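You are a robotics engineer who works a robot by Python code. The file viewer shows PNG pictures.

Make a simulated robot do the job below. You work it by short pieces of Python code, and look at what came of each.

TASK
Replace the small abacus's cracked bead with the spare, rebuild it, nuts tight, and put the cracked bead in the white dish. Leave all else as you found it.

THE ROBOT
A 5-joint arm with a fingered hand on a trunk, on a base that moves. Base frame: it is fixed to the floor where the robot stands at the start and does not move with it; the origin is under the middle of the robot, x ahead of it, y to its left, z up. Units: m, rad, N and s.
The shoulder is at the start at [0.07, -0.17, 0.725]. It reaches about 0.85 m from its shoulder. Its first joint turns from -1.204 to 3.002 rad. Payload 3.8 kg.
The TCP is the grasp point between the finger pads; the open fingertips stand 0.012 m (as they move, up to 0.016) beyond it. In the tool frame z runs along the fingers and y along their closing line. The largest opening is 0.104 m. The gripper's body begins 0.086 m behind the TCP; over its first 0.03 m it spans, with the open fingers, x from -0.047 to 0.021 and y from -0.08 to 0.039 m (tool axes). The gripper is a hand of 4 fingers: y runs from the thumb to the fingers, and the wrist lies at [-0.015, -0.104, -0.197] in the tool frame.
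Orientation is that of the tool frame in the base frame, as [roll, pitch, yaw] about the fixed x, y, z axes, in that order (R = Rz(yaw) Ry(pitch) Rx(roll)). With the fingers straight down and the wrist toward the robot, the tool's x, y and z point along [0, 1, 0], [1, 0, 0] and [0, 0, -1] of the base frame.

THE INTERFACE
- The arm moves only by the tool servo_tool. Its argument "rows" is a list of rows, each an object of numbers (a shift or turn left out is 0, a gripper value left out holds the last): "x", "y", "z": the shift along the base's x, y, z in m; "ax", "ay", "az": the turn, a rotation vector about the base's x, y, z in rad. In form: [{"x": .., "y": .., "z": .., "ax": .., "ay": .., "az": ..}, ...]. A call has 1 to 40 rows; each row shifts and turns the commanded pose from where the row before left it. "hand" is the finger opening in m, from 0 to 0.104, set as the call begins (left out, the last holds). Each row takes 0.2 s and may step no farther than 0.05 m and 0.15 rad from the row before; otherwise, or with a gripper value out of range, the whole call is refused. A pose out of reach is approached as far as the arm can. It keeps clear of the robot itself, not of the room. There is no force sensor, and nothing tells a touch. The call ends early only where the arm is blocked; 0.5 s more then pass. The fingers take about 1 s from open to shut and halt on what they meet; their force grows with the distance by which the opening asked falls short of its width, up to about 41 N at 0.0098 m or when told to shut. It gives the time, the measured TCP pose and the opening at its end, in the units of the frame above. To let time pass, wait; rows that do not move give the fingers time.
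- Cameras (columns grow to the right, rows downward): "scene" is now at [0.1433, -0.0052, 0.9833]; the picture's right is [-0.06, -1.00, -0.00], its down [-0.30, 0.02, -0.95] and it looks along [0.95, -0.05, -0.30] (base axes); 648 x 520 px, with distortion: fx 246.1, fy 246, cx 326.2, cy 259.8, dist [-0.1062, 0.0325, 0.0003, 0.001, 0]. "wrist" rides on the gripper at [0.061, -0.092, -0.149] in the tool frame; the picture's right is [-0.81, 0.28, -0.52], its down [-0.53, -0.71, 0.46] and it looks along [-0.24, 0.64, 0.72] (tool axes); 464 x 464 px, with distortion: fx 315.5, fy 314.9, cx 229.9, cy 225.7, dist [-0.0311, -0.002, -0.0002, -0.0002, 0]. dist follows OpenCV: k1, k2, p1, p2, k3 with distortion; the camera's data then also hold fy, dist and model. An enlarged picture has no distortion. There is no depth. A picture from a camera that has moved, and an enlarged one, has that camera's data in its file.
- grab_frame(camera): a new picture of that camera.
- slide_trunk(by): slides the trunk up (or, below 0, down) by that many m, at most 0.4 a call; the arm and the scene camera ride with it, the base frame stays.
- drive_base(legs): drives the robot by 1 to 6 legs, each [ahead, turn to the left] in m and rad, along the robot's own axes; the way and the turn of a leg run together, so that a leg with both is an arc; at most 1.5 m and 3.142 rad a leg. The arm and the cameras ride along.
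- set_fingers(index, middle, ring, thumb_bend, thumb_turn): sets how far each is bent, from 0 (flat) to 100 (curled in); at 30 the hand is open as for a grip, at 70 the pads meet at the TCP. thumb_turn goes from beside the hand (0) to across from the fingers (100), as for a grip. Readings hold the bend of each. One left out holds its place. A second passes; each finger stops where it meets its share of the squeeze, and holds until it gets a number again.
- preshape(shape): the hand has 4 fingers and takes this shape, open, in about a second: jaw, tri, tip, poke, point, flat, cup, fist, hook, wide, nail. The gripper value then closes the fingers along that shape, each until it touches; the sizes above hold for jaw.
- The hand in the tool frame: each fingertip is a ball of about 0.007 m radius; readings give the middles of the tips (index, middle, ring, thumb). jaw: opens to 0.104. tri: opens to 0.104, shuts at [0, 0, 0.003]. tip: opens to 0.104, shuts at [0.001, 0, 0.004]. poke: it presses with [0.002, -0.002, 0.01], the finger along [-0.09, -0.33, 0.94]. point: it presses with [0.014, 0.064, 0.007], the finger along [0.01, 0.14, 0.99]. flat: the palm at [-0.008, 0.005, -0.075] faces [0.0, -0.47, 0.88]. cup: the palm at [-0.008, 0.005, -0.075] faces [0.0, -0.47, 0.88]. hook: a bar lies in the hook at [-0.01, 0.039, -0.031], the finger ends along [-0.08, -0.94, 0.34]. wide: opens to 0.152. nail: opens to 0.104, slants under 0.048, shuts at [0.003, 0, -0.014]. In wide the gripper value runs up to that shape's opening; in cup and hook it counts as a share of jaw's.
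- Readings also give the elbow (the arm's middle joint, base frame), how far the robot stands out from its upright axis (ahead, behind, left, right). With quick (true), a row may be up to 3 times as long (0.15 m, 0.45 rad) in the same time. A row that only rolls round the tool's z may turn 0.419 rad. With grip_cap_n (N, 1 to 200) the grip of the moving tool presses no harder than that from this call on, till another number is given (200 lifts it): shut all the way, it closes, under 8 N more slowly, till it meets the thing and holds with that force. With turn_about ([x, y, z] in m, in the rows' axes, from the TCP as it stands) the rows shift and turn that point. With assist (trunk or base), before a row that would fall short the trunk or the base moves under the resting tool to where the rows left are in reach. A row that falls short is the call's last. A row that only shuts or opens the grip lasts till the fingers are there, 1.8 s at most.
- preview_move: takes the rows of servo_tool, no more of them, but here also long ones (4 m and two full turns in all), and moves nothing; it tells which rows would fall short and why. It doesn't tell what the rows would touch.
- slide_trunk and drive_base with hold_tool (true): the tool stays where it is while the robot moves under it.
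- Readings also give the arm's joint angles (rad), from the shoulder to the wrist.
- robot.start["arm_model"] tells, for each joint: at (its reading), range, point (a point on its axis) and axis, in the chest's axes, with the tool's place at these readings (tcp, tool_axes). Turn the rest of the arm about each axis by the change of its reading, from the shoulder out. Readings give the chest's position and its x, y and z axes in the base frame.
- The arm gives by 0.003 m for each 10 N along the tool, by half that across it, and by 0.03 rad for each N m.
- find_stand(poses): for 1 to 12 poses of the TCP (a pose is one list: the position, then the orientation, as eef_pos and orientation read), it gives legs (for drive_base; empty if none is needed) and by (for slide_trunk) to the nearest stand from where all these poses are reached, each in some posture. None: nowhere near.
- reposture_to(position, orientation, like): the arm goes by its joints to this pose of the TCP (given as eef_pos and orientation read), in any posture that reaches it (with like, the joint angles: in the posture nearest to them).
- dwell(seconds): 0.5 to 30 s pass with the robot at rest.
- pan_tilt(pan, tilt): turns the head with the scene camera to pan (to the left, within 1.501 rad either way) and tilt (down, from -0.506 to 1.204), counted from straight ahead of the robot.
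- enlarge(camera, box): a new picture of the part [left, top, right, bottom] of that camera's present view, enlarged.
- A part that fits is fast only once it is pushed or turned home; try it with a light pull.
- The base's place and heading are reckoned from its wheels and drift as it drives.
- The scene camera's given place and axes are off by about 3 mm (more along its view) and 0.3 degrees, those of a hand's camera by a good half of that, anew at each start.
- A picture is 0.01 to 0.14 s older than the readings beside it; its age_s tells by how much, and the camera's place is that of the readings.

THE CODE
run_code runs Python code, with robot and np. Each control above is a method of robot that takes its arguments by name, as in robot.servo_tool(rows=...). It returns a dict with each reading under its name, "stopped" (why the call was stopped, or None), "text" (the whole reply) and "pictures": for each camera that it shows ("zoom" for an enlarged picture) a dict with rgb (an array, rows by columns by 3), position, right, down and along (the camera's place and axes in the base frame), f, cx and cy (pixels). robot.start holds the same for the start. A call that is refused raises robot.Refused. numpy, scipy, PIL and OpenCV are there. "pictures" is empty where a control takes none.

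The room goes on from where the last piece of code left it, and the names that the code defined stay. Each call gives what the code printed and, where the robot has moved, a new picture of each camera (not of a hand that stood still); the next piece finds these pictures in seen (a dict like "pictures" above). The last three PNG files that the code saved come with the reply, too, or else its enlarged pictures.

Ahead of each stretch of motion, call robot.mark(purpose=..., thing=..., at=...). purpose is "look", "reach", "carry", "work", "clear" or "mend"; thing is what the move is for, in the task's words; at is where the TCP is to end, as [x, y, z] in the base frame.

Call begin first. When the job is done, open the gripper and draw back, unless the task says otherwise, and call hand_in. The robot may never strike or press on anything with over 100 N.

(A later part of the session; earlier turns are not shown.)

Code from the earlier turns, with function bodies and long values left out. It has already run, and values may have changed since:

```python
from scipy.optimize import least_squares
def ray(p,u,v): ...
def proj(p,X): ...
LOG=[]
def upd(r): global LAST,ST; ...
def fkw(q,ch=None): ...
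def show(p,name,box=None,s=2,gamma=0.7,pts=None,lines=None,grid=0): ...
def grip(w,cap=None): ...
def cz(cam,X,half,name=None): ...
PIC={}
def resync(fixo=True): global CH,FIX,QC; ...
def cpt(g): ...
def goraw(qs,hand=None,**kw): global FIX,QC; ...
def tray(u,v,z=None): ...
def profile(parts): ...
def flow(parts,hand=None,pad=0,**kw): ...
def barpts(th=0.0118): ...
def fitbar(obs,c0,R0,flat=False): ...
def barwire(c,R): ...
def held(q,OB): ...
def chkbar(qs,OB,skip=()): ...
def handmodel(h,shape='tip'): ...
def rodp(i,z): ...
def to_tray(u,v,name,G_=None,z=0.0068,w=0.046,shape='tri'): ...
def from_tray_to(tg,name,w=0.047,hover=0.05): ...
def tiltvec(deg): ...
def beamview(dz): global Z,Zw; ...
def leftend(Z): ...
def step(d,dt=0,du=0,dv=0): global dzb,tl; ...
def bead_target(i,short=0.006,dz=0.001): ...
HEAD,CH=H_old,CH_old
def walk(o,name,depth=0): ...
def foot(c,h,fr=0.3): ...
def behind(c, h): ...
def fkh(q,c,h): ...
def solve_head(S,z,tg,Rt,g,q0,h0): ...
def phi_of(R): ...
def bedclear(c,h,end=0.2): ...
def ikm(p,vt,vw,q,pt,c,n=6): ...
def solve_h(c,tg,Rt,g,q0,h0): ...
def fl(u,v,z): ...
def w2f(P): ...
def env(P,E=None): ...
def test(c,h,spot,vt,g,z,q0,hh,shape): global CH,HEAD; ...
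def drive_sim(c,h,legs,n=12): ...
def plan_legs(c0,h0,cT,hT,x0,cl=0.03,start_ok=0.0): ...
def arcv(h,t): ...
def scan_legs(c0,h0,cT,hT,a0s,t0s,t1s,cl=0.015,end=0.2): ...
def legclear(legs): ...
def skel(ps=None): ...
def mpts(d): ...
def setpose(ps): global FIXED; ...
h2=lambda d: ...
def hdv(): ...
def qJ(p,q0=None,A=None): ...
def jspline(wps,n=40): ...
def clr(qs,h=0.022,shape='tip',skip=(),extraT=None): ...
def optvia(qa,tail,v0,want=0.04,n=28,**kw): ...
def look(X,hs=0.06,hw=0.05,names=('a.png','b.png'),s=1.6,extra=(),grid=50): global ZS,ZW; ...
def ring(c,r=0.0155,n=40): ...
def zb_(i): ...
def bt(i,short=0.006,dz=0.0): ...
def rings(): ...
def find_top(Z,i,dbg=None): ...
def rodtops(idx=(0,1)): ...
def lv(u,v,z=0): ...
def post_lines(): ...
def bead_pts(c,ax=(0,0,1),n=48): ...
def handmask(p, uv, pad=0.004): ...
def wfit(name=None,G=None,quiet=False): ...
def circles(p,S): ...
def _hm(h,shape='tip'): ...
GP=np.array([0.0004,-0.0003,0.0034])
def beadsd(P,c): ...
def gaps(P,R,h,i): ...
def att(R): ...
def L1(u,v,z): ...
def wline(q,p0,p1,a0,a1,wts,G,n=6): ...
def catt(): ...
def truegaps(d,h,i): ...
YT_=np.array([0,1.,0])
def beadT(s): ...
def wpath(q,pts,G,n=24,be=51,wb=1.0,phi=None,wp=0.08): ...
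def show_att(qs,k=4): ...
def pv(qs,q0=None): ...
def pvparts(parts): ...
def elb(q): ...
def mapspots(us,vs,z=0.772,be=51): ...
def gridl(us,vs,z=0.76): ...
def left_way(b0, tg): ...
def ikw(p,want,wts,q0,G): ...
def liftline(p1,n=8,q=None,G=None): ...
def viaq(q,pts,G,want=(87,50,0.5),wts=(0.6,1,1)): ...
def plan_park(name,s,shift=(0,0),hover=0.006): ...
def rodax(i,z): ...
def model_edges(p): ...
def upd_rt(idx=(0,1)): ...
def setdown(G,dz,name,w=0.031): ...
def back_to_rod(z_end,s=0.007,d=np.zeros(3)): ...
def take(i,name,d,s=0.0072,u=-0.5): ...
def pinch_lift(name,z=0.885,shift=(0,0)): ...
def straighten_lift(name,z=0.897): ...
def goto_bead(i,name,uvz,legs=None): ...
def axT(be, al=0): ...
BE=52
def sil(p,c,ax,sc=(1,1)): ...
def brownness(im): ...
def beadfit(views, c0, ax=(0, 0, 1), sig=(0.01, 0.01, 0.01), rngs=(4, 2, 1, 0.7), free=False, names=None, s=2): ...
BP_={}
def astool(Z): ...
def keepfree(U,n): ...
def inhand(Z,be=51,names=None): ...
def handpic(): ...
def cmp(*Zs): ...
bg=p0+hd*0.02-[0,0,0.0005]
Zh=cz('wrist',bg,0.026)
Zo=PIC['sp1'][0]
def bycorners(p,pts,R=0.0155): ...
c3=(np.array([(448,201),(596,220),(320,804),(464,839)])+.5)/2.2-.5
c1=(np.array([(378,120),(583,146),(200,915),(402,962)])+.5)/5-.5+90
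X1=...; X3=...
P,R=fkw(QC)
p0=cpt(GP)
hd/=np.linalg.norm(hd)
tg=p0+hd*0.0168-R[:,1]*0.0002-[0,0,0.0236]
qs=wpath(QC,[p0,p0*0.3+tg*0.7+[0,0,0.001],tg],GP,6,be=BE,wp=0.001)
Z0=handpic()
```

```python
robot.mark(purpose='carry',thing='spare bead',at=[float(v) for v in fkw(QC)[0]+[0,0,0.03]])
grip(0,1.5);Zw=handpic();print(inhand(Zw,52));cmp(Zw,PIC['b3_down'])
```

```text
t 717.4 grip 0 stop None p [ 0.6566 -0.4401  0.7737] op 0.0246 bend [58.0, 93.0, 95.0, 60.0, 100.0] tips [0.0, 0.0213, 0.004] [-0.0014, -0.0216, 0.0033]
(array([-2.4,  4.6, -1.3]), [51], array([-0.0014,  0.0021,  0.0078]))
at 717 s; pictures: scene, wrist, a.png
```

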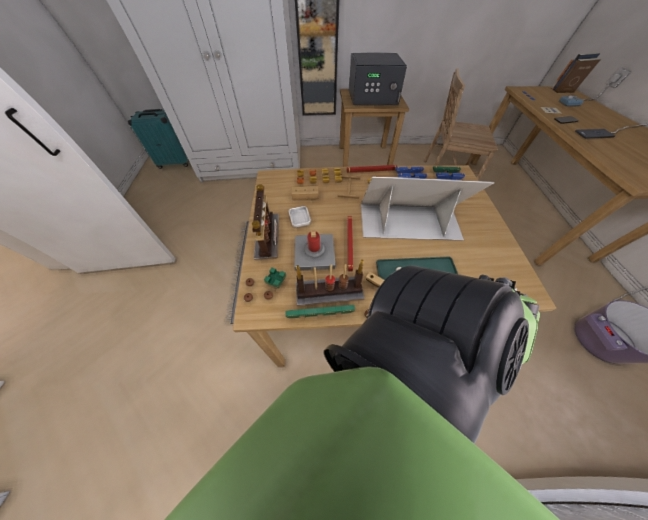

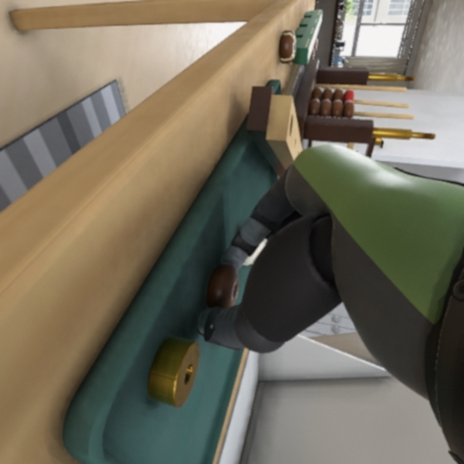

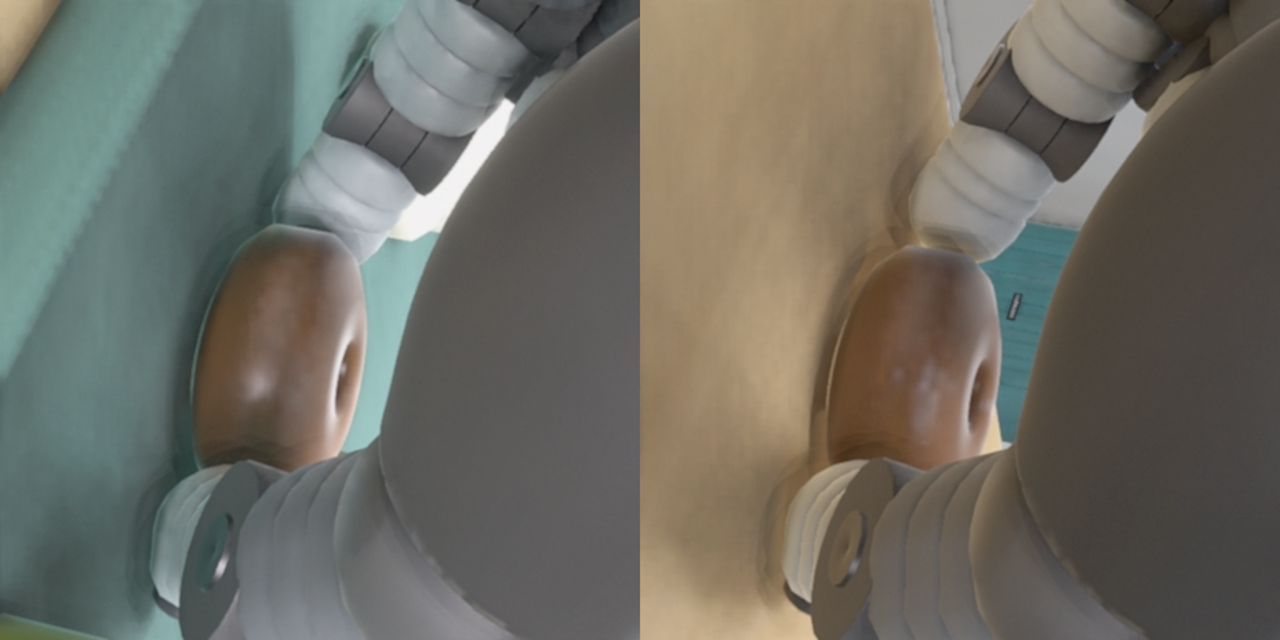

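```python
SB=0.003;upT,hdT=axT(52);GB_=GP+hdT*SB+np.array([0,0.0005,0])-upT*0.001
def beadTs(G,be=52):
    u_,h_=axT(be);return np.array([np.r_[G+0.008*(np.cos(a)*h_+np.sin(a)*YT_),0.0075] for a in np.linspace(0,2*np.pi,9)[:-1]])
DT=lv(-0.0012,-0.001,-0.0008)   # usual true-minus-commanded offset near the rod
hov=rodp(0,0.9385)-DT
for be in (52,57,61,64):
    q=ikw(hov,(90,be,0),(0.3,1,1),np.array([-0.65,0.8,2.25,-0.5,-0.4]),GB_);print(be,q.round(2),att(fkw(q)[1]).round(1))
```

```text
52 [-0.65  0.88  2.31 -0.62 -0.31] [92.7 49.4  2.4]
57 [-0.66  0.87  2.3  -0.61 -0.39] [95.2 51.7  4.7]
61 [-0.66  0.87  2.3  -0.59 -0.44] [97.2 53.4  6.4]
64 [-0.66  0.87  2.3  -0.58 -0.48] [98.5 54.5  7.7]
at 717 s; pictures: none, as the robot has not moved
```

```python
CH0=CH.copy()
for dz in (0,0.05,0.08,0.11):
    CH=CH0+[0,0,dz];print('dz',dz)
    for be in (52,57,62):
        q=ikw(hov,(92,be,0),(0.05,1,1),np.array([-0.55,0.6,1.9,-0.2,-0.5]),GB_);print('   top',be,q.round(2),att(fkw(q)[1]).round(1))
    for z in (0.9,0.86,0.83,0.795):
        q=ikw(rodp(0,z),(87,52,0),(0.001,1,1),np.array([-0.5,0.4,1.7,-0.1,-0.7]),GB_);print('   z',z,q.round(2),att(fkw(q)[1]).round(1))
    o=[]
    for k in BP_:
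        try: q=ikw(BP_[k],(89,54,0),(0.001,1,1),np.array([-0.1,-0.05,1.3,-0.2,-1.2]),GB_);o.append((k,q.round(2).tolist(),int(att(fkw(q)[1])[0]),round(float(elb(q)),3)))
        except AssertionError: o.append((k,None))
    print('   ',o)
CH=CH0.copy()
```

```text
dz 0
   top 52 [-0.83  1.39  1.96  0.31 -0.27] [133.4  52.   -0.1]
   top 57 [-0.82  1.31  1.94  0.35 -0.37] [133.5  57.   -0.1]
   top 62 [-0.8   1.23  1.92  0.39 -0.48] [133.  62.  -0.]
   z 0.9 [-0.64  0.71  2.16 -0.42 -0.49] [93.9 52.   0. ]
   z 0.86 [-0.59  0.54  2.04 -0.38 -0.62] [89.7 52.   0. ]
   z 0.83 [-0.55  0.45  1.93 -0.32 -0.69] [88.1 52.   0. ]
   z 0.795 [-0.51  0.38  1.8  -0.23 -0.75] [86.8 52.   0. ]
    [('b3', [0.1, -0.04, 1.23, -0.24, -1.21], 89, 0.088), ('b2', [-0.04, -0.13, 1.37, -0.26, -1.3], 91, 0.036), ('b1', [-0.17, -0.03, 1.51, -0.26, -1.19], 88, 0.012)]
dz 0.05
   top 52 [-0.63  0.66  2.13 -0.42 -0.52] [92.5 52.   0. ]
   top 57 [-0.66  0.7   2.07 -0.23 -0.6 ] [99.6 57.   0. ]
   top 62 [-0.68  0.72  2.   -0.06 -0.68] [105.1  62.    0. ]
   z 0.9 [-0.58  0.51  2.   -0.36 -0.65] [89.1 52.   0. ]
   z 0.86 [-0.53  0.41  1.86 -0.27 -0.73] [87.3 52.   0. ]
   z 0.83 [-0.49  0.35  1.74 -0.19 -0.77] [86.3 52.   0. ]
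   z 0.795 [-0.44  0.3   1.58 -0.09 -0.82] [85.3 52.   0. ]
    [('b3', [0.18, -0.04, 0.92, -0.02, -1.2], 89, 0.115), ('b2', [0.03, -0.11, 1.1, -0.05, -1.28], 91, 0.061), ('b1', [-0.1, -0.02, 1.26, -0.07, -1.18], 88, 0.031)]
dz 0.08
   top 52 [-0.59  0.54  2.03 -0.38 -0.62] [89.8 52.  -0. ]
   top 57 [-0.61  0.56  1.98 -0.22 -0.7 ] [95. 57.  0.]
   top 62 [-0.63  0.56  1.93 -0.08 -0.78] [99.2 62.   0. ]
   z 0.9 [-0.54  0.43  1.9  -0.29 -0.71] [87.7 52.   0. ]
   z 0.86 [-0.49  0.35  1.74 -0.19 -0.77] [86.3 52.   0. ]
   z 0.83 [-0.45  0.31  1.61 -0.11 -0.81] [85.5 52.   0. ]
   z 0.795 [-0.39  0.26  1.44  0.   -0.85] [84.6 52.   0. ]
    [('b3', [0.28, -0.03, 0.65, 0.16, -1.19], 89, 0.146), ('b2', [0.1, -0.1, 0.89, 0.09, -1.27], 91, 0.085), ('b1', [-0.04, -0.02, 1.07, 0.05, -1.18], 88, 0.048)]
dz 0.11
   top 52 [-0.55  0.46  1.93 -0.31 -0.69] [88.1 52.  -0. ]
   top 57 [-0.57  0.46  1.88 -0.18 -0.77] [92.4 57.   0. ]
   top 62 [-0.58  0.46  1.82 -0.04 -0.85] [96. 62.  0.]
   z 0.9 [-0.5   0.37  1.78 -0.22 -0.76] [86.6 52.   0. ]
   z 0.86 [-0.45  0.31  1.61 -0.11 -0.81] [85.5 52.   0. ]
   z 0.83 [-0.4   0.27  1.46 -0.01 -0.85] [84.7 52.   0. ]
   z 0.795 [-0.33  0.23  1.27  0.1  -0.88] [84. 52.  0.]
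    [('b3', [0.5, -0.03, 0.19, 0.27, -1.16], 88, 0.212), ('b2', [0.22, -0.09, 0.57, 0.29, -1.26], 91, 0.124), ('b1', [0.04, -0.02, 0.83, 0.21, -1.18], 88, 0.074)]
at 717 s; pictures: none, as the robot has not moved
```

```python
robot.mark(purpose='carry',thing='spare bead',at=[float(v) for v in hov])
r=upd(robot.slide_trunk(by=0.06));print(r['stopped'],r['opening'],r['fingertips'][0],r['fingertips'][3],ST['c']);resync()
print(CH-CH0)
qh=ikw(hov,(98,59,0),(0.05,1,1),np.array([-0.63,0.6,2.0,-0.15,-0.7]),GB_);print(qh,att(fkw(qh)[1]))
r1=rodp(0,0)
V=viaq(QC,[fl(0.29,-0.06,0.86),fl(0.15,-0.06,0.90),r1+lv(0.06,-0.035,0.945)],GB_,(110,54,0),(0.1,1,1))
V+=[ikw(hov+lv(0.008,-0.008,0.008),(100,58.5,0),(0.05,1,1),qh,GB_),qh]
qs=jspline([QC]+V,44);show_att(qs);c=clr(qs,0.0215,extraT=beadTs(GB_));print((c*1000).round(0),pvparts([(qs,0.028)])[0])
```

```text
None 0.0283 [-0.0002, 0.0197, 0.0034] [0.0009, -0.023, 0.0028] [0.2703 0.0278 1.3881]
resync cmd-read mm [ 0.1 -0.1  1. ] CH [0.2697 0.0287 1.3886] fix None
[ 0.0003 -0.0014  0.0577]
[-0.6541  0.6542  2.0285 -0.1786 -0.6652] [99.8583 58.9951  0.0021]
[[95.0, 52.0, 0.0], [105.0, 53.0, 1.0], [113.0, 54.0, 0.0], [121.0, 54.0, -1.0], [129.0, 54.0, -0.0], [133.0, 54.0, -0.0], [134.0, 54.0, -1.0], [132.0, 54.0, 0.0], [123.0, 57.0, 2.0], [110.0, 58.0, 1.0], [103.0, 59.0, -0.0], [100.0, 59.0, 0.0]] margin 0.09
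[52. 53. 51. 50. 49. 48. 49. 51. 54. 57. 61. 65. 70. 74. 79. 84. 85. 74. 64. 56. 47. 39. 33. 28. 29. 29. 25. 24. 26. 25. 24. 24. 24. 24. 24. 23. 21.
 19. 18. 15. 14. 12. 10.  8.] every row is in reach
at 719 s; pictures: scene, wrist
```

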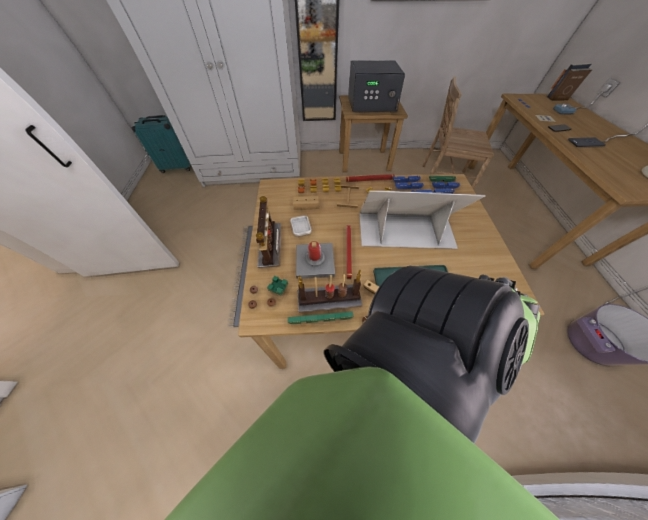

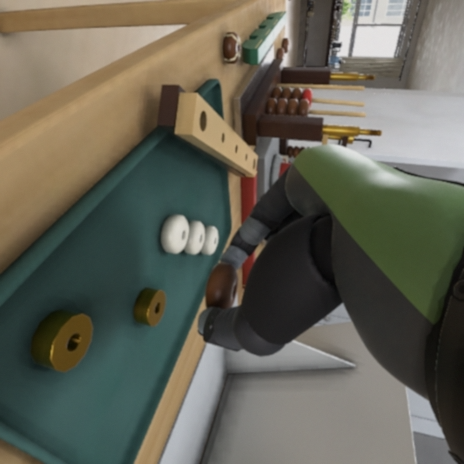

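```python
out,Zr=rodtops((0,1,2));print(out);PIC['rods_hi']=Zr
show(Zr,'c.png',None,1.6,lines=[proj(Zr,l) for l in skel()])
flow([(qs[:36],0.028),(qs[36:],0.008)]);print(LAST['opening'],LAST['fingertips'],catt())
ZS=cz('scene',rodp(0,0.93),0.045);ZW=handpic()
ax=ST['R']@upT
def bl(p,c,ax): U=sil(p,c,ax,(1/0.978,1))[1];return np.vstack([U,U[:1]])
gb=ST['p']+ST['R']@GB_
show(ZS,'a.png',None,1.8,lines=[proj(ZS,l) for l in skel()]+[bl(ZS,gb,ax)],grid=50);show(ZW,'b.png',None,2.2,lines=[proj(ZW,l) for l in skel()]+[bl(ZW,gb,ax)],grid=50)
```

```text
[(array([ 0.1413, -0.0022]), np.float64(6.152508512773042)), (array([3.9203, 3.6448]), np.float64(5.937070386372774)), (array([-0.026 , -0.5789]), np.float64(5.392476227227773))]
t 724.8 n 28 stop None p [ 0.7569 -0.0245  0.9418] err [-0.6  0.5 -0.2] bend [59.0, 94.0, 96.0, 58.0, 100.0] tip [-0.0002, 0.0197, 0.0034]
0.0287 [[-0.0002, 0.0197, 0.0034], [-0.0076, -0.0051, -0.0492], [-0.0256, -0.007, -0.0571], [0.0009, -0.023, 0.0028]] [99.8583 58.9951  0.0021]
at 725 s; pictures: scene, wrist, c.png, a.png, b.png
```

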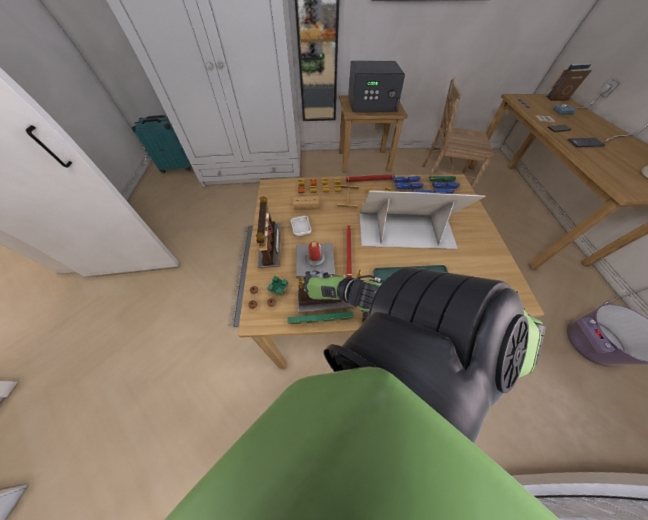

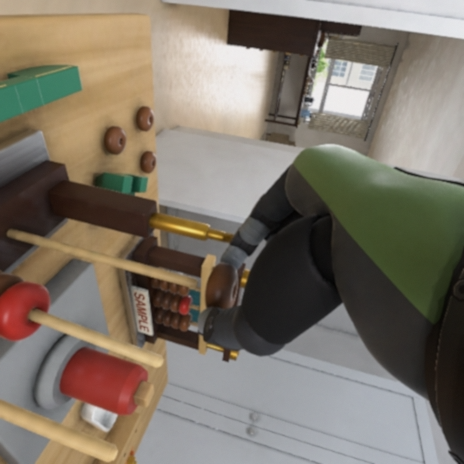

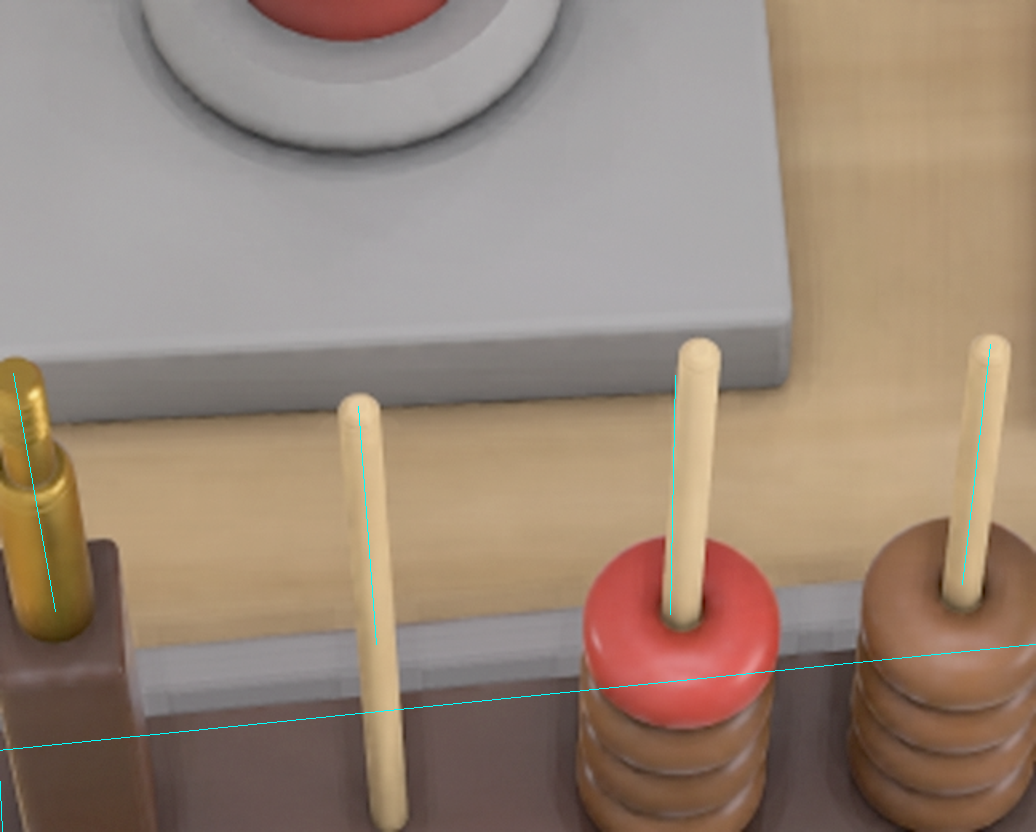

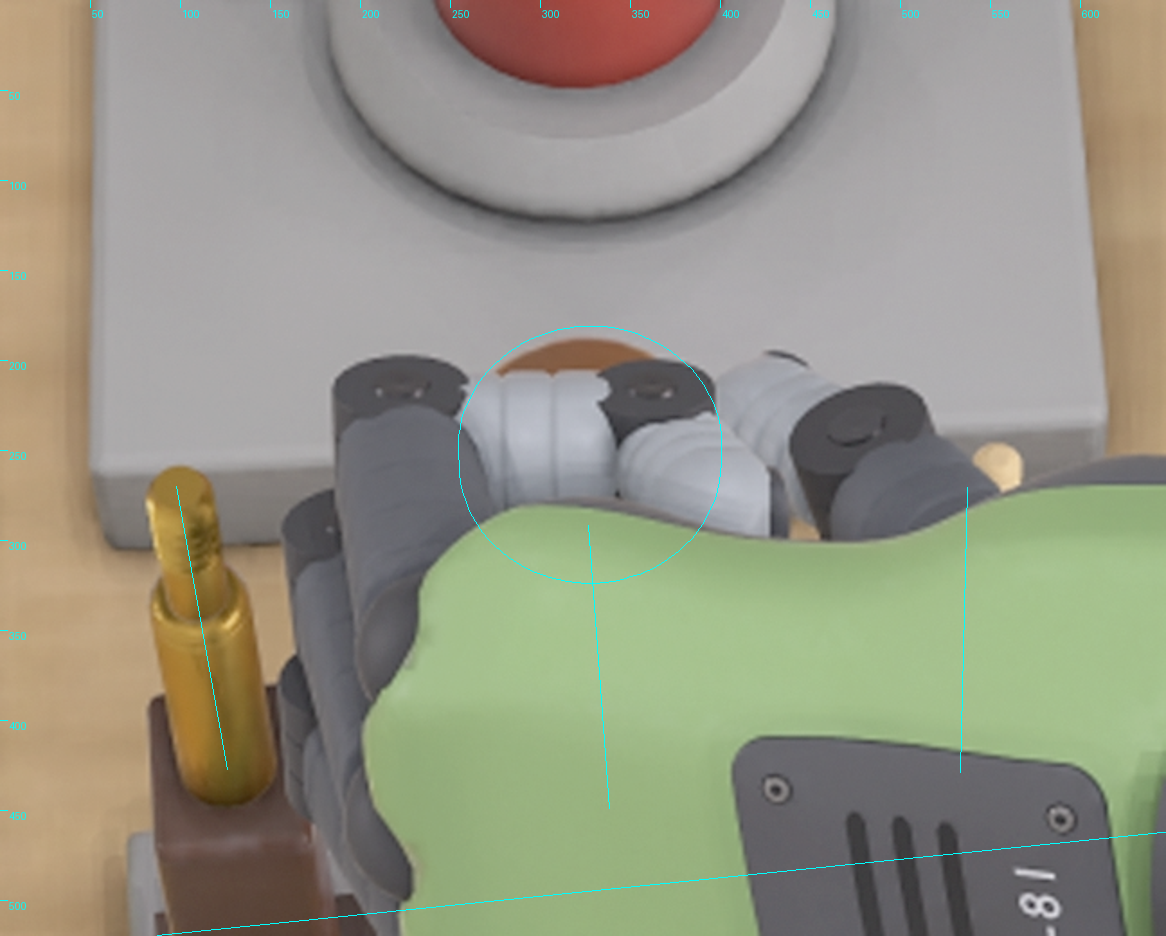

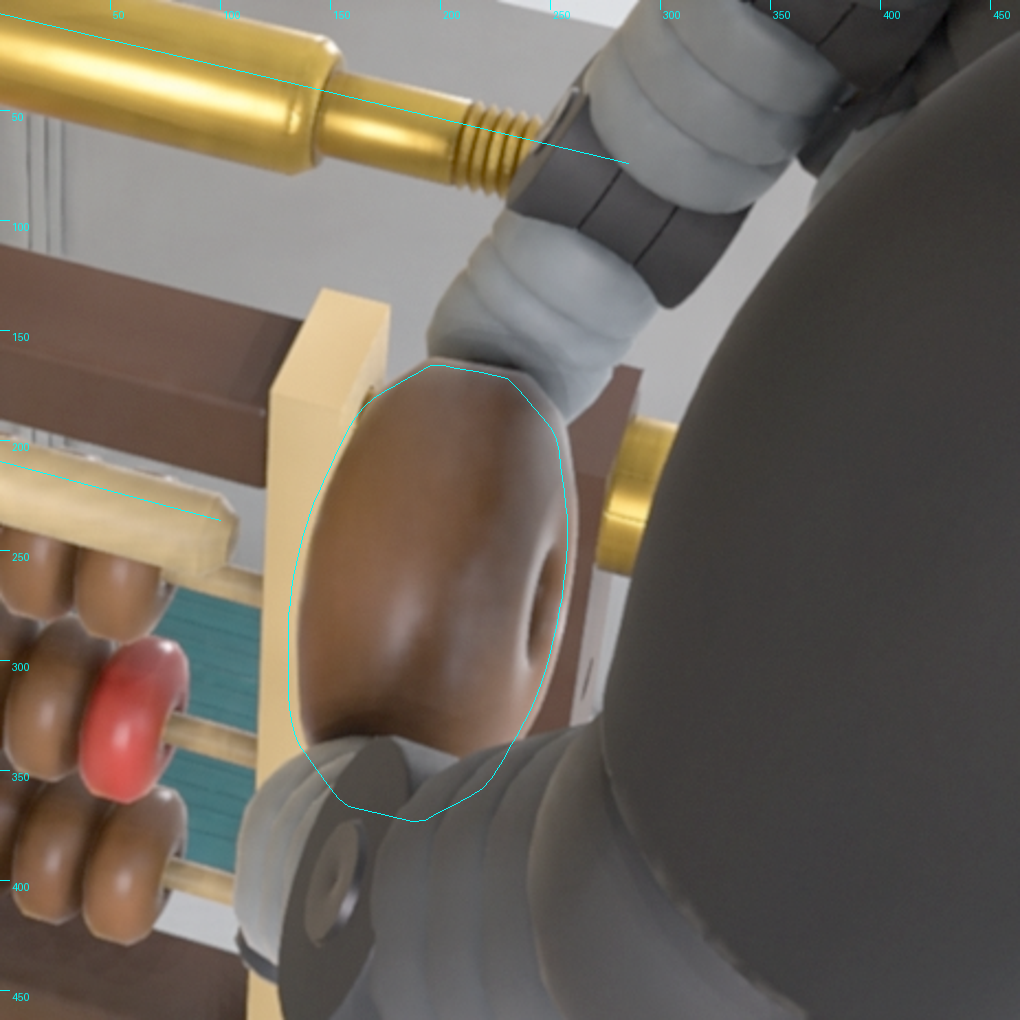

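```python
BPROF=[(-0.0075,0.0085),(-0.0066,0.0125),(-0.0038,0.0155),(0.0038,0.0155),(0.0066,0.0125),(0.0075,0.0085)]
def bl(p,c,ax): U=sil(p,c,ax)[1];return np.vstack([U,U[:1]])
def pdist(P,L):
    a,b=L[:-1],L[1:];out=[]
    for p in P:
        t=np.clip(((p-a)*(b-a)).sum(1)/((b-a)**2).sum(1),0,1);d=p-a-t[:,None]*(b-a);k=np.linalg.norm(d,axis=1).argmin();e=b[k]-a[k];out.append((e[0]*d[k,1]-e[1]*d[k,0])/np.linalg.norm(e))
    return np.array(out)
def unz(P,s): return (np.array(P,float)+.5)/s-.5
def hoverfit(ZS,ZW,hp,wp,tip,ax,c0,top=None):
    top=rodp(0,0.9232) if top is None else top
    o,dr=ray(ZW,*tip);t=(top-o)-dr*((top-o)@dr);W=dict(ZW);W['position']=ZW['position']+t
    ps=ZS['f']/np.linalg.norm(c0-ZS['position'])/1000;pw=ZW['f']/np.linalg.norm(c0-ZW['position'])/1000
    f=lambda c:np.r_[pdist(hp,bl(ZS,c,ax))/ps,pdist(wp,bl(W,c,ax))/pw*0.7]
    r=least_squares(f,c0,x_scale=1e-3,diff_step=1e-5);c=r.x;bot=c-0.0075*np.array(ax)
    loc=lambda X:np.round([(X-top)@lv(1,0)*1000,(X-top)@lv(0,1)*1000,(X-top)[2]*1000],2)
    print('centre',loc(c),'bottom hole',loc(bot),'res',r.fun.round(2),'cam shift',(t*1000).round(1));return c,bot-top,W
hp=unz([(498,372),(520,356),(550,343),(583,339),(620,344),(652,357)],1.8)
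wp=unz([(440,358),(515,370),(563,425),(579,510),(572,600),(550,680),(297,630),(303,560),(325,485),(365,405)],2.2)
c,e,W=hoverfit(ZS,ZW,hp,wp,unz((228,538),2.2),ax,gb)
show(ZS,'a.png',(230,150,450,300),4.5,lines=[bl(ZS,c,ax)],pts=hp);show(W,'b.png',None,2.2,lines=[bl(W,c,ax)]+[proj(W,l) for l in skel()],pts=wp)
print(ax,(c-cpt(GB_))*1000)
```

```text
centre [ 0.45 -2.14 16.04] bottom hole [ 0.3  -1.25  8.59] res [ 0.   -0.05 -0.1   0.06  0.28  0.46  0.26  0.19  0.44  0.14 -0.01  0.1   0.31  0.12  0.23  0.26] cam shift [-0.7  0.8 -0.7]
[-0.1211 -0.0037  0.9926] [-3.0095  1.1709 -0.0625]
at 725 s; pictures: a.png, b.png
```

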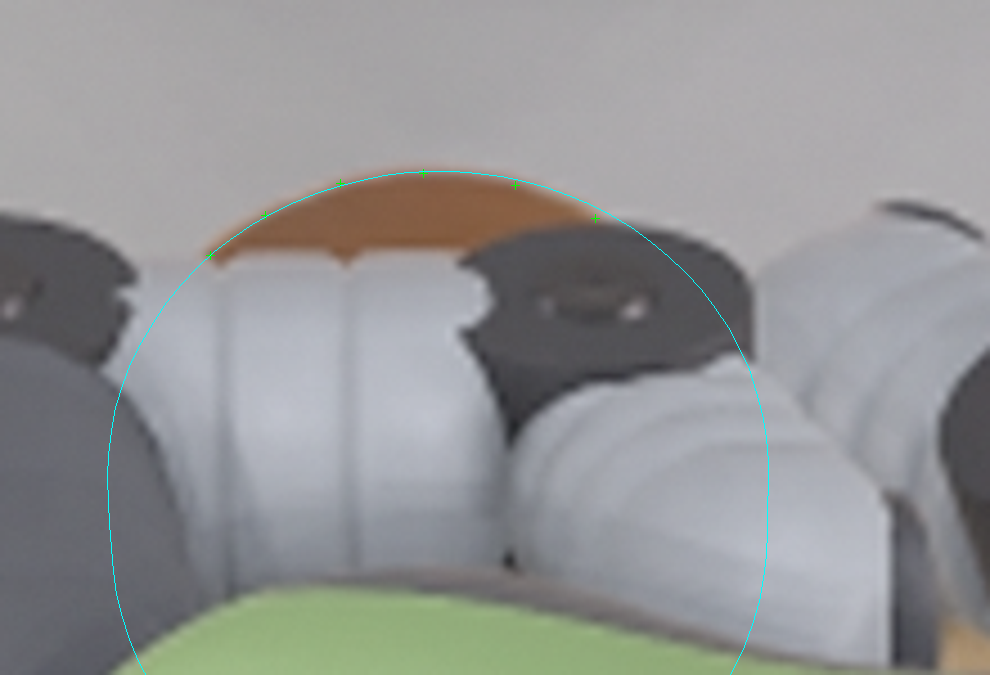

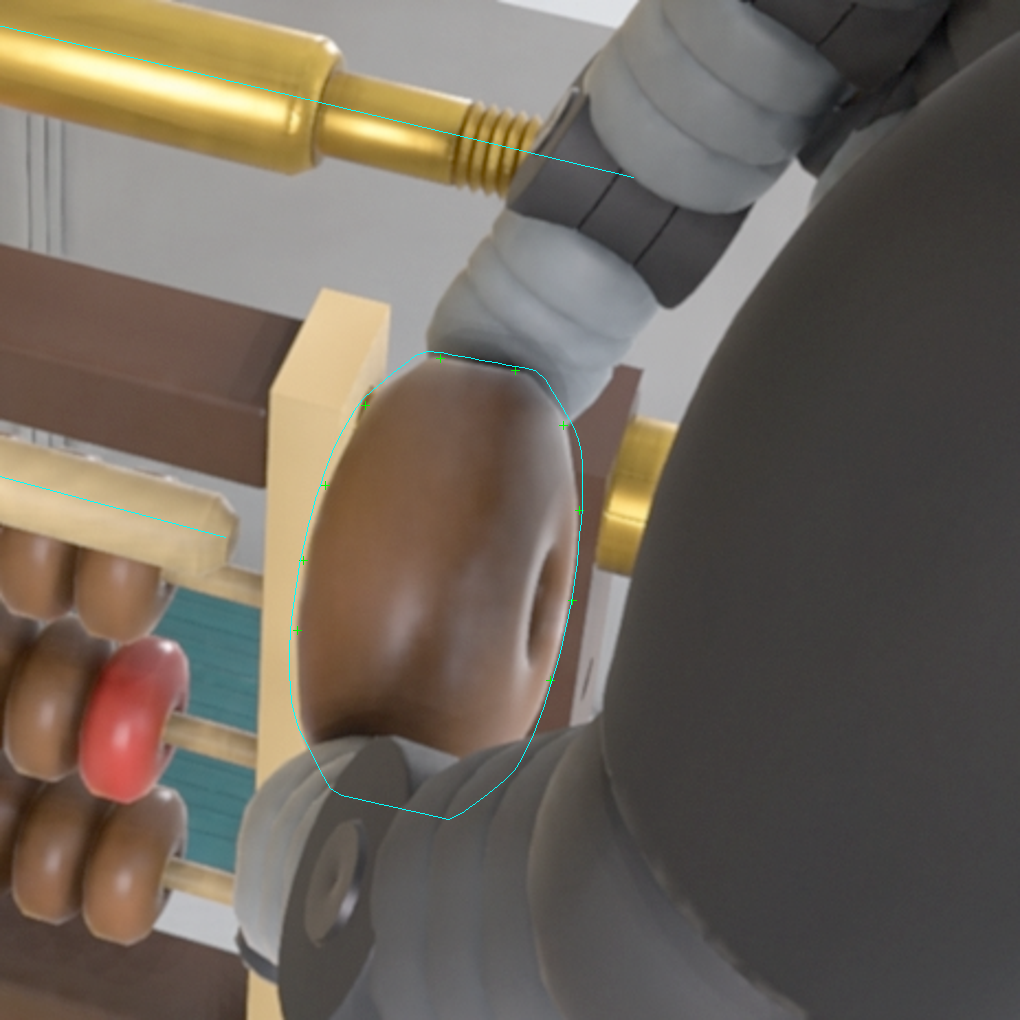

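```python
BPROF=[(-0.0074,0.0083),(-0.0064,0.0121),(-0.0036,0.0154),(0.0036,0.0154),(0.0064,0.0121),(0.0074,0.0083)]
c,e,W=hoverfit(ZS,ZW,hp,wp,unz((228,538),2.2),ax,gb)
def enter(e,G,upT,name,depth=0.004,be=57):
    Gh=G-upT*0.0075;p0=cpt(Gh);a0=catt();p1=p0-np.r_[e[:2],0.003];p2=p0-e-[0,0,depth]
    qs=wline(QC,p0,p1,a0,(a0[0]-0.5,a0[1]-0.5,0),(0.05,1,1),Gh,2);qs+=wline(qs[-1],p1,p2,(a0[0]-0.5,a0[1]-0.5,0),(a0[0]-3,be,0),(0.05,1,1),Gh,4)
    robot.mark(purpose='carry',thing=name,at=[float(v) for v in fkw(qs[-1])[0]]);flow([(qs,0.003)]);print(LAST['opening'],LAST['fingertips'],catt())
ZW0=ZW;enter(e,GB_,upT,'spare bead')
ZS=cz('scene',rodp(0,0.93),0.045);ZW=handpic();cmp(ZW0,ZW);show(ZS,'b.png',None,1.4,lines=[proj(ZS,l) for l in skel()])
```

```text
centre [ 0.25 -1.96 15.96] bottom hole [ 0.1  -1.07  8.51] res [ 0.06 -0.03 -0.14 -0.01  0.15  0.27  0.2   0.13  0.15 -0.07 -0.14 -0.07  0.08 -0.1   0.01 -0.  ] cam shift [-0.7  0.8 -0.7]
t 726.9 n 8 stop None p [ 0.7591 -0.0254  0.9281] err [ 0.2 -0.8 -1.6] bend [59.0, 94.0, 96.0, 58.0, 100.0] tip [-0.0002, 0.0197, 0.0034]
0.0287 [[-0.0002, 0.0197, 0.0034], [-0.0076, -0.0051, -0.0492], [-0.0256, -0.007, -0.0571], [0.0009, -0.023, 0.0028]] [95.6912 57.003  -0.0011]
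at 727 s; pictures: scene, wrist, a.png, b.png
```

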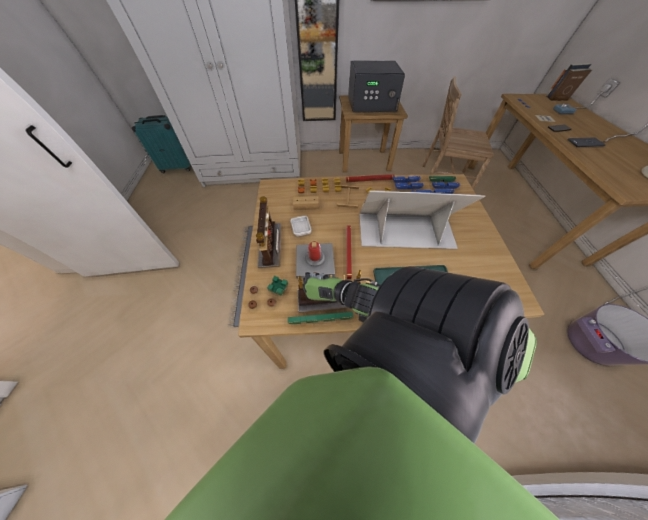

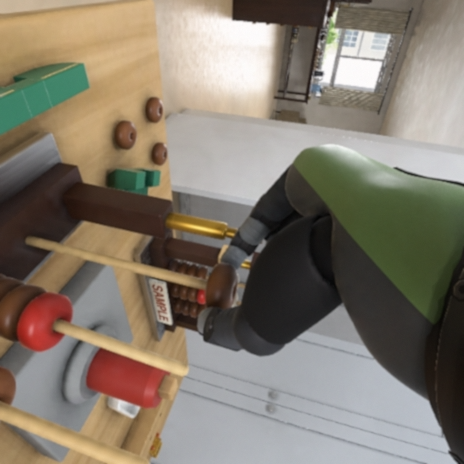

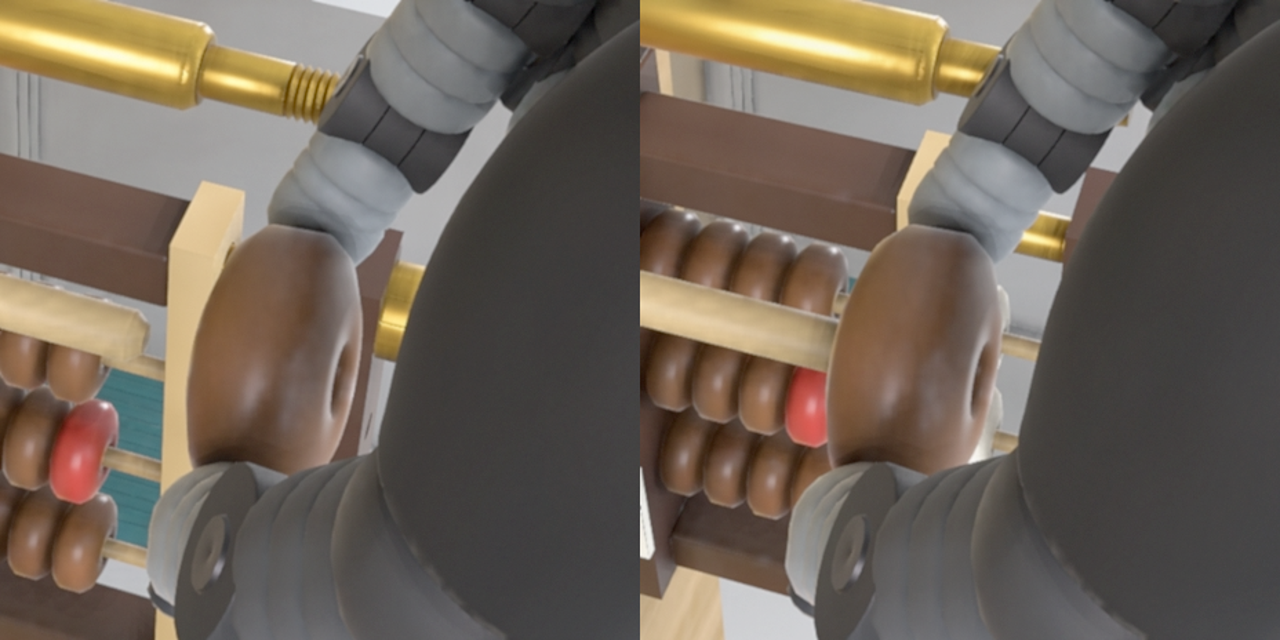

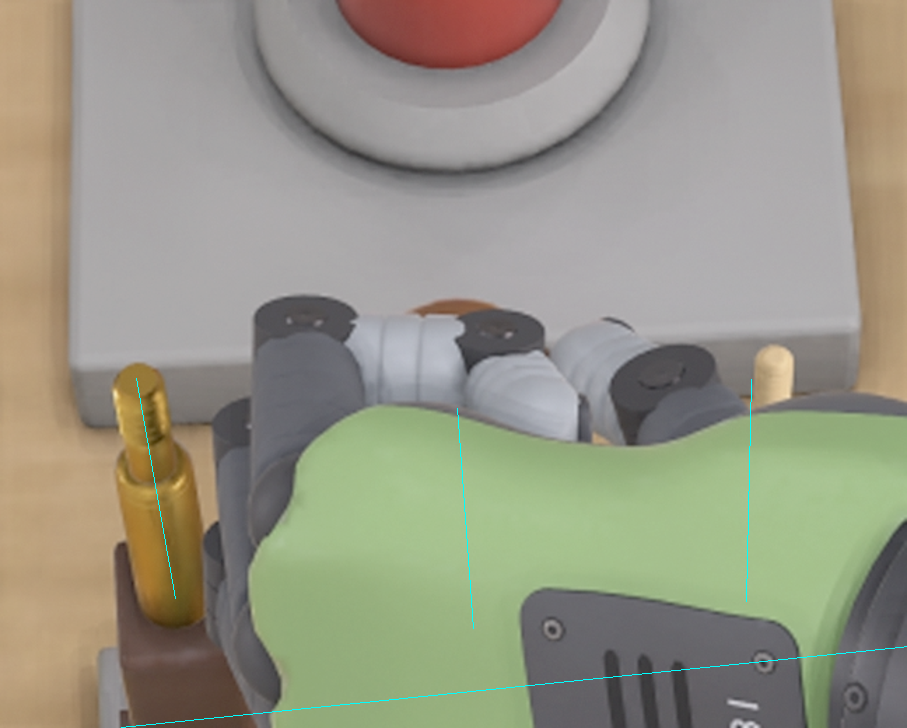

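```python
def downline(q,p0,p1,G,be0,n=10):
    # bead centre G goes from p0 to p1; lean returns to the level value, turn as the arm gives it
    a0=att(fkw(q)[1]);out=[]
    for s in np.linspace(0,1,n+1)[1:]:
        p=np.array(p0)*(1-s)+np.array(p1)*s;b=min(1,(p0[2]-p[2])/0.016)
        q=ikw(p,(np.interp(p[2],[0.8,0.86,0.92],[85.5,86.5,90]),a0[1]*(1-b)+be0*b,0),(0.25,1,1),q,G);out.append(q)
    return out
p0=cpt(GB_);p1=np.r_[(p0+lv(0,0.0004))[:2],0.872];qs=downline(QC,p0,p1,GB_,52,14);show_att(qs)
flow([(qs[:5],0.005),(qs[5:],0.009)]);print(LAST['opening'],LAST['fingertips']);upd_rt()
look(cpt(GP)-[0,0,0.005],0.06,0.05)
```

```text
[[94.0, 56.0, 0.0], [89.0, 52.0, -0.0], [88.0, 52.0, -0.0], [87.0, 52.0, 0.0], [87.0, 52.0, 0.0]] margin 0.49
t 729.9 n 13 stop None p [ 0.7595 -0.024   0.8742] err [-0.2 -0.1 -1.2] bend [59.0, 94.0, 96.0, 58.0, 100.0] tip [-0.0002, 0.0197, 0.0034]
0.0287 [[-0.0002, 0.0197, 0.0034], [-0.0076, -0.0051, -0.0492], [-0.0256, -0.007, -0.0571], [0.0009, -0.023, 0.0028]]
rod tops {0: [-0.7, 1.5], 1: [3.9, 4.0]} [np.float64(6.0), np.float64(5.9)]
at 730 s; pictures: scene, wrist, a.png, b.png
```

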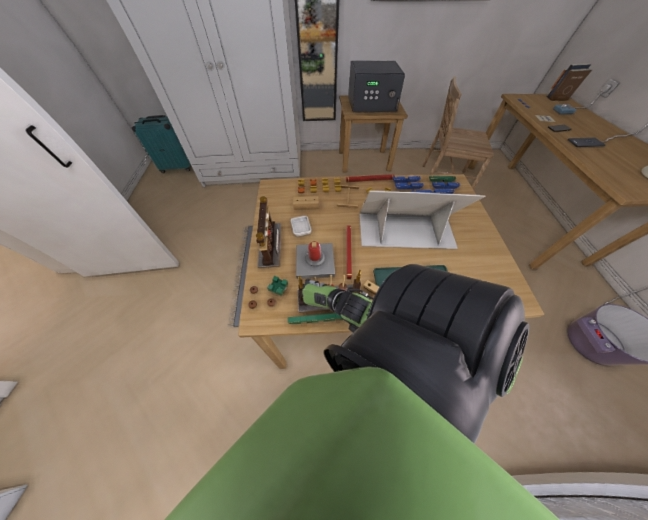

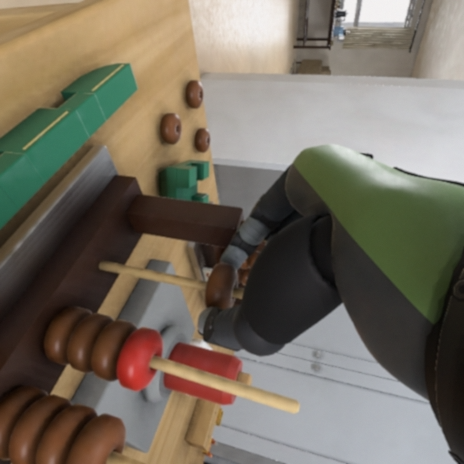

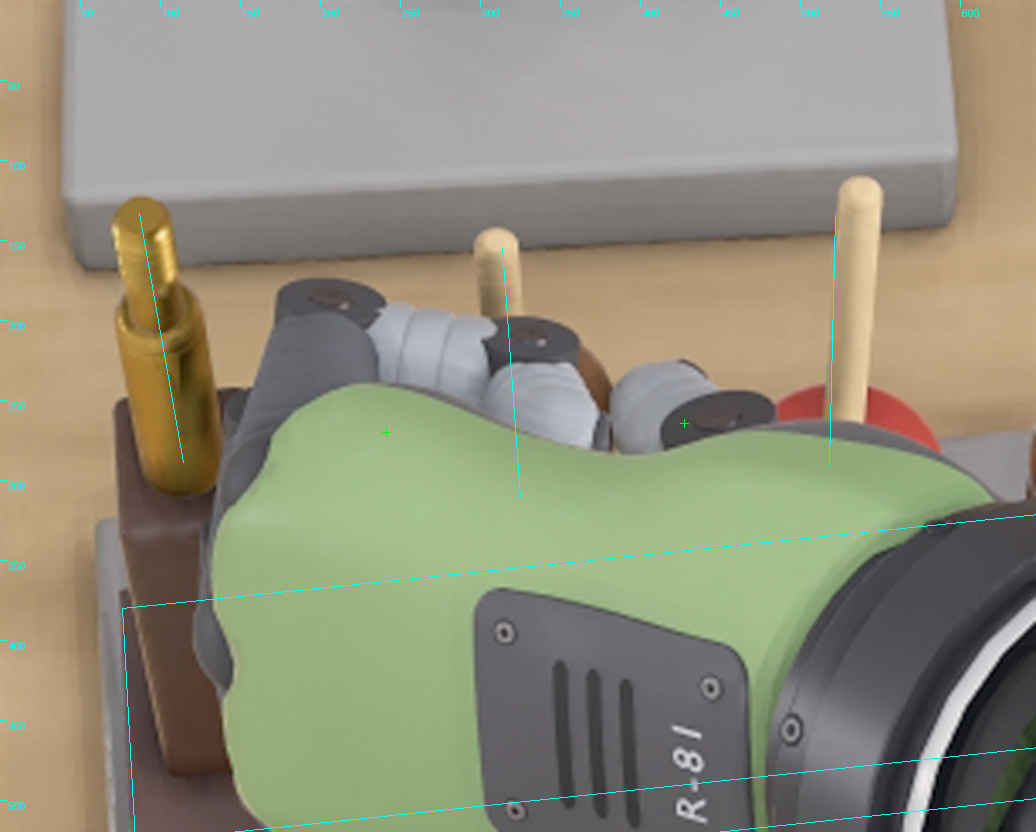

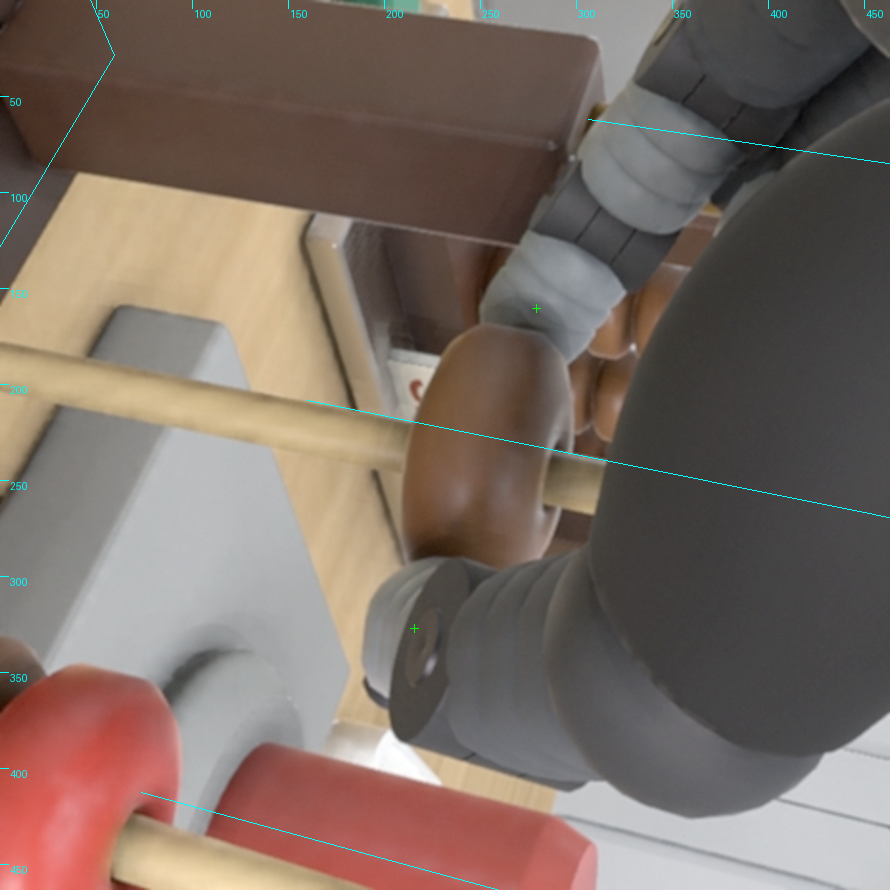

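```python
p0=cpt(GB_);p1=p0+lv(0.0002,-0.0014,-0.012);p2=np.r_[p1[:2],0.7985]
qa=downline(QC,p0,p1,GB_,52,3);qb=downline(qa[-1],p1,p2,GB_,52,10);show_att(qa+qb)
flow([(qa+qb[:8],0.008),(qb[8:],0.004)]);print(LAST['opening'],LAST['fingertips']);upd_rt()
look(cpt(GP),0.06,0.04,extra=[ring(rodp(0,zb_(0)-0.0007))])
```

```text
[[87.0, 52.0, 0.0], [87.0, 52.0, -0.0], [86.0, 52.0, 0.0], [85.0, 52.0, 0.0], [85.0, 52.0, 0.0]] margin 0.63
t 732.6 n 11 stop None p [ 0.7574 -0.0236  0.8021] err [-0.9  0.1  0.2] bend [60.0, 95.0, 96.0, 58.0, 100.0] tip [-0.0003, 0.0187, 0.0038]
0.0285 [[-0.0003, 0.0187, 0.0038], [-0.0079, -0.0048, -0.0503], [-0.0256, -0.007, -0.0571], [-0.0014, -0.0226, 0.0033]]
rod tops {0: [-0.7, 1.5], 1: [3.8, 4.0]} [np.float64(20.0), np.float64(5.9)]
at 733 s; pictures: scene, wrist, a.png, b.png
```

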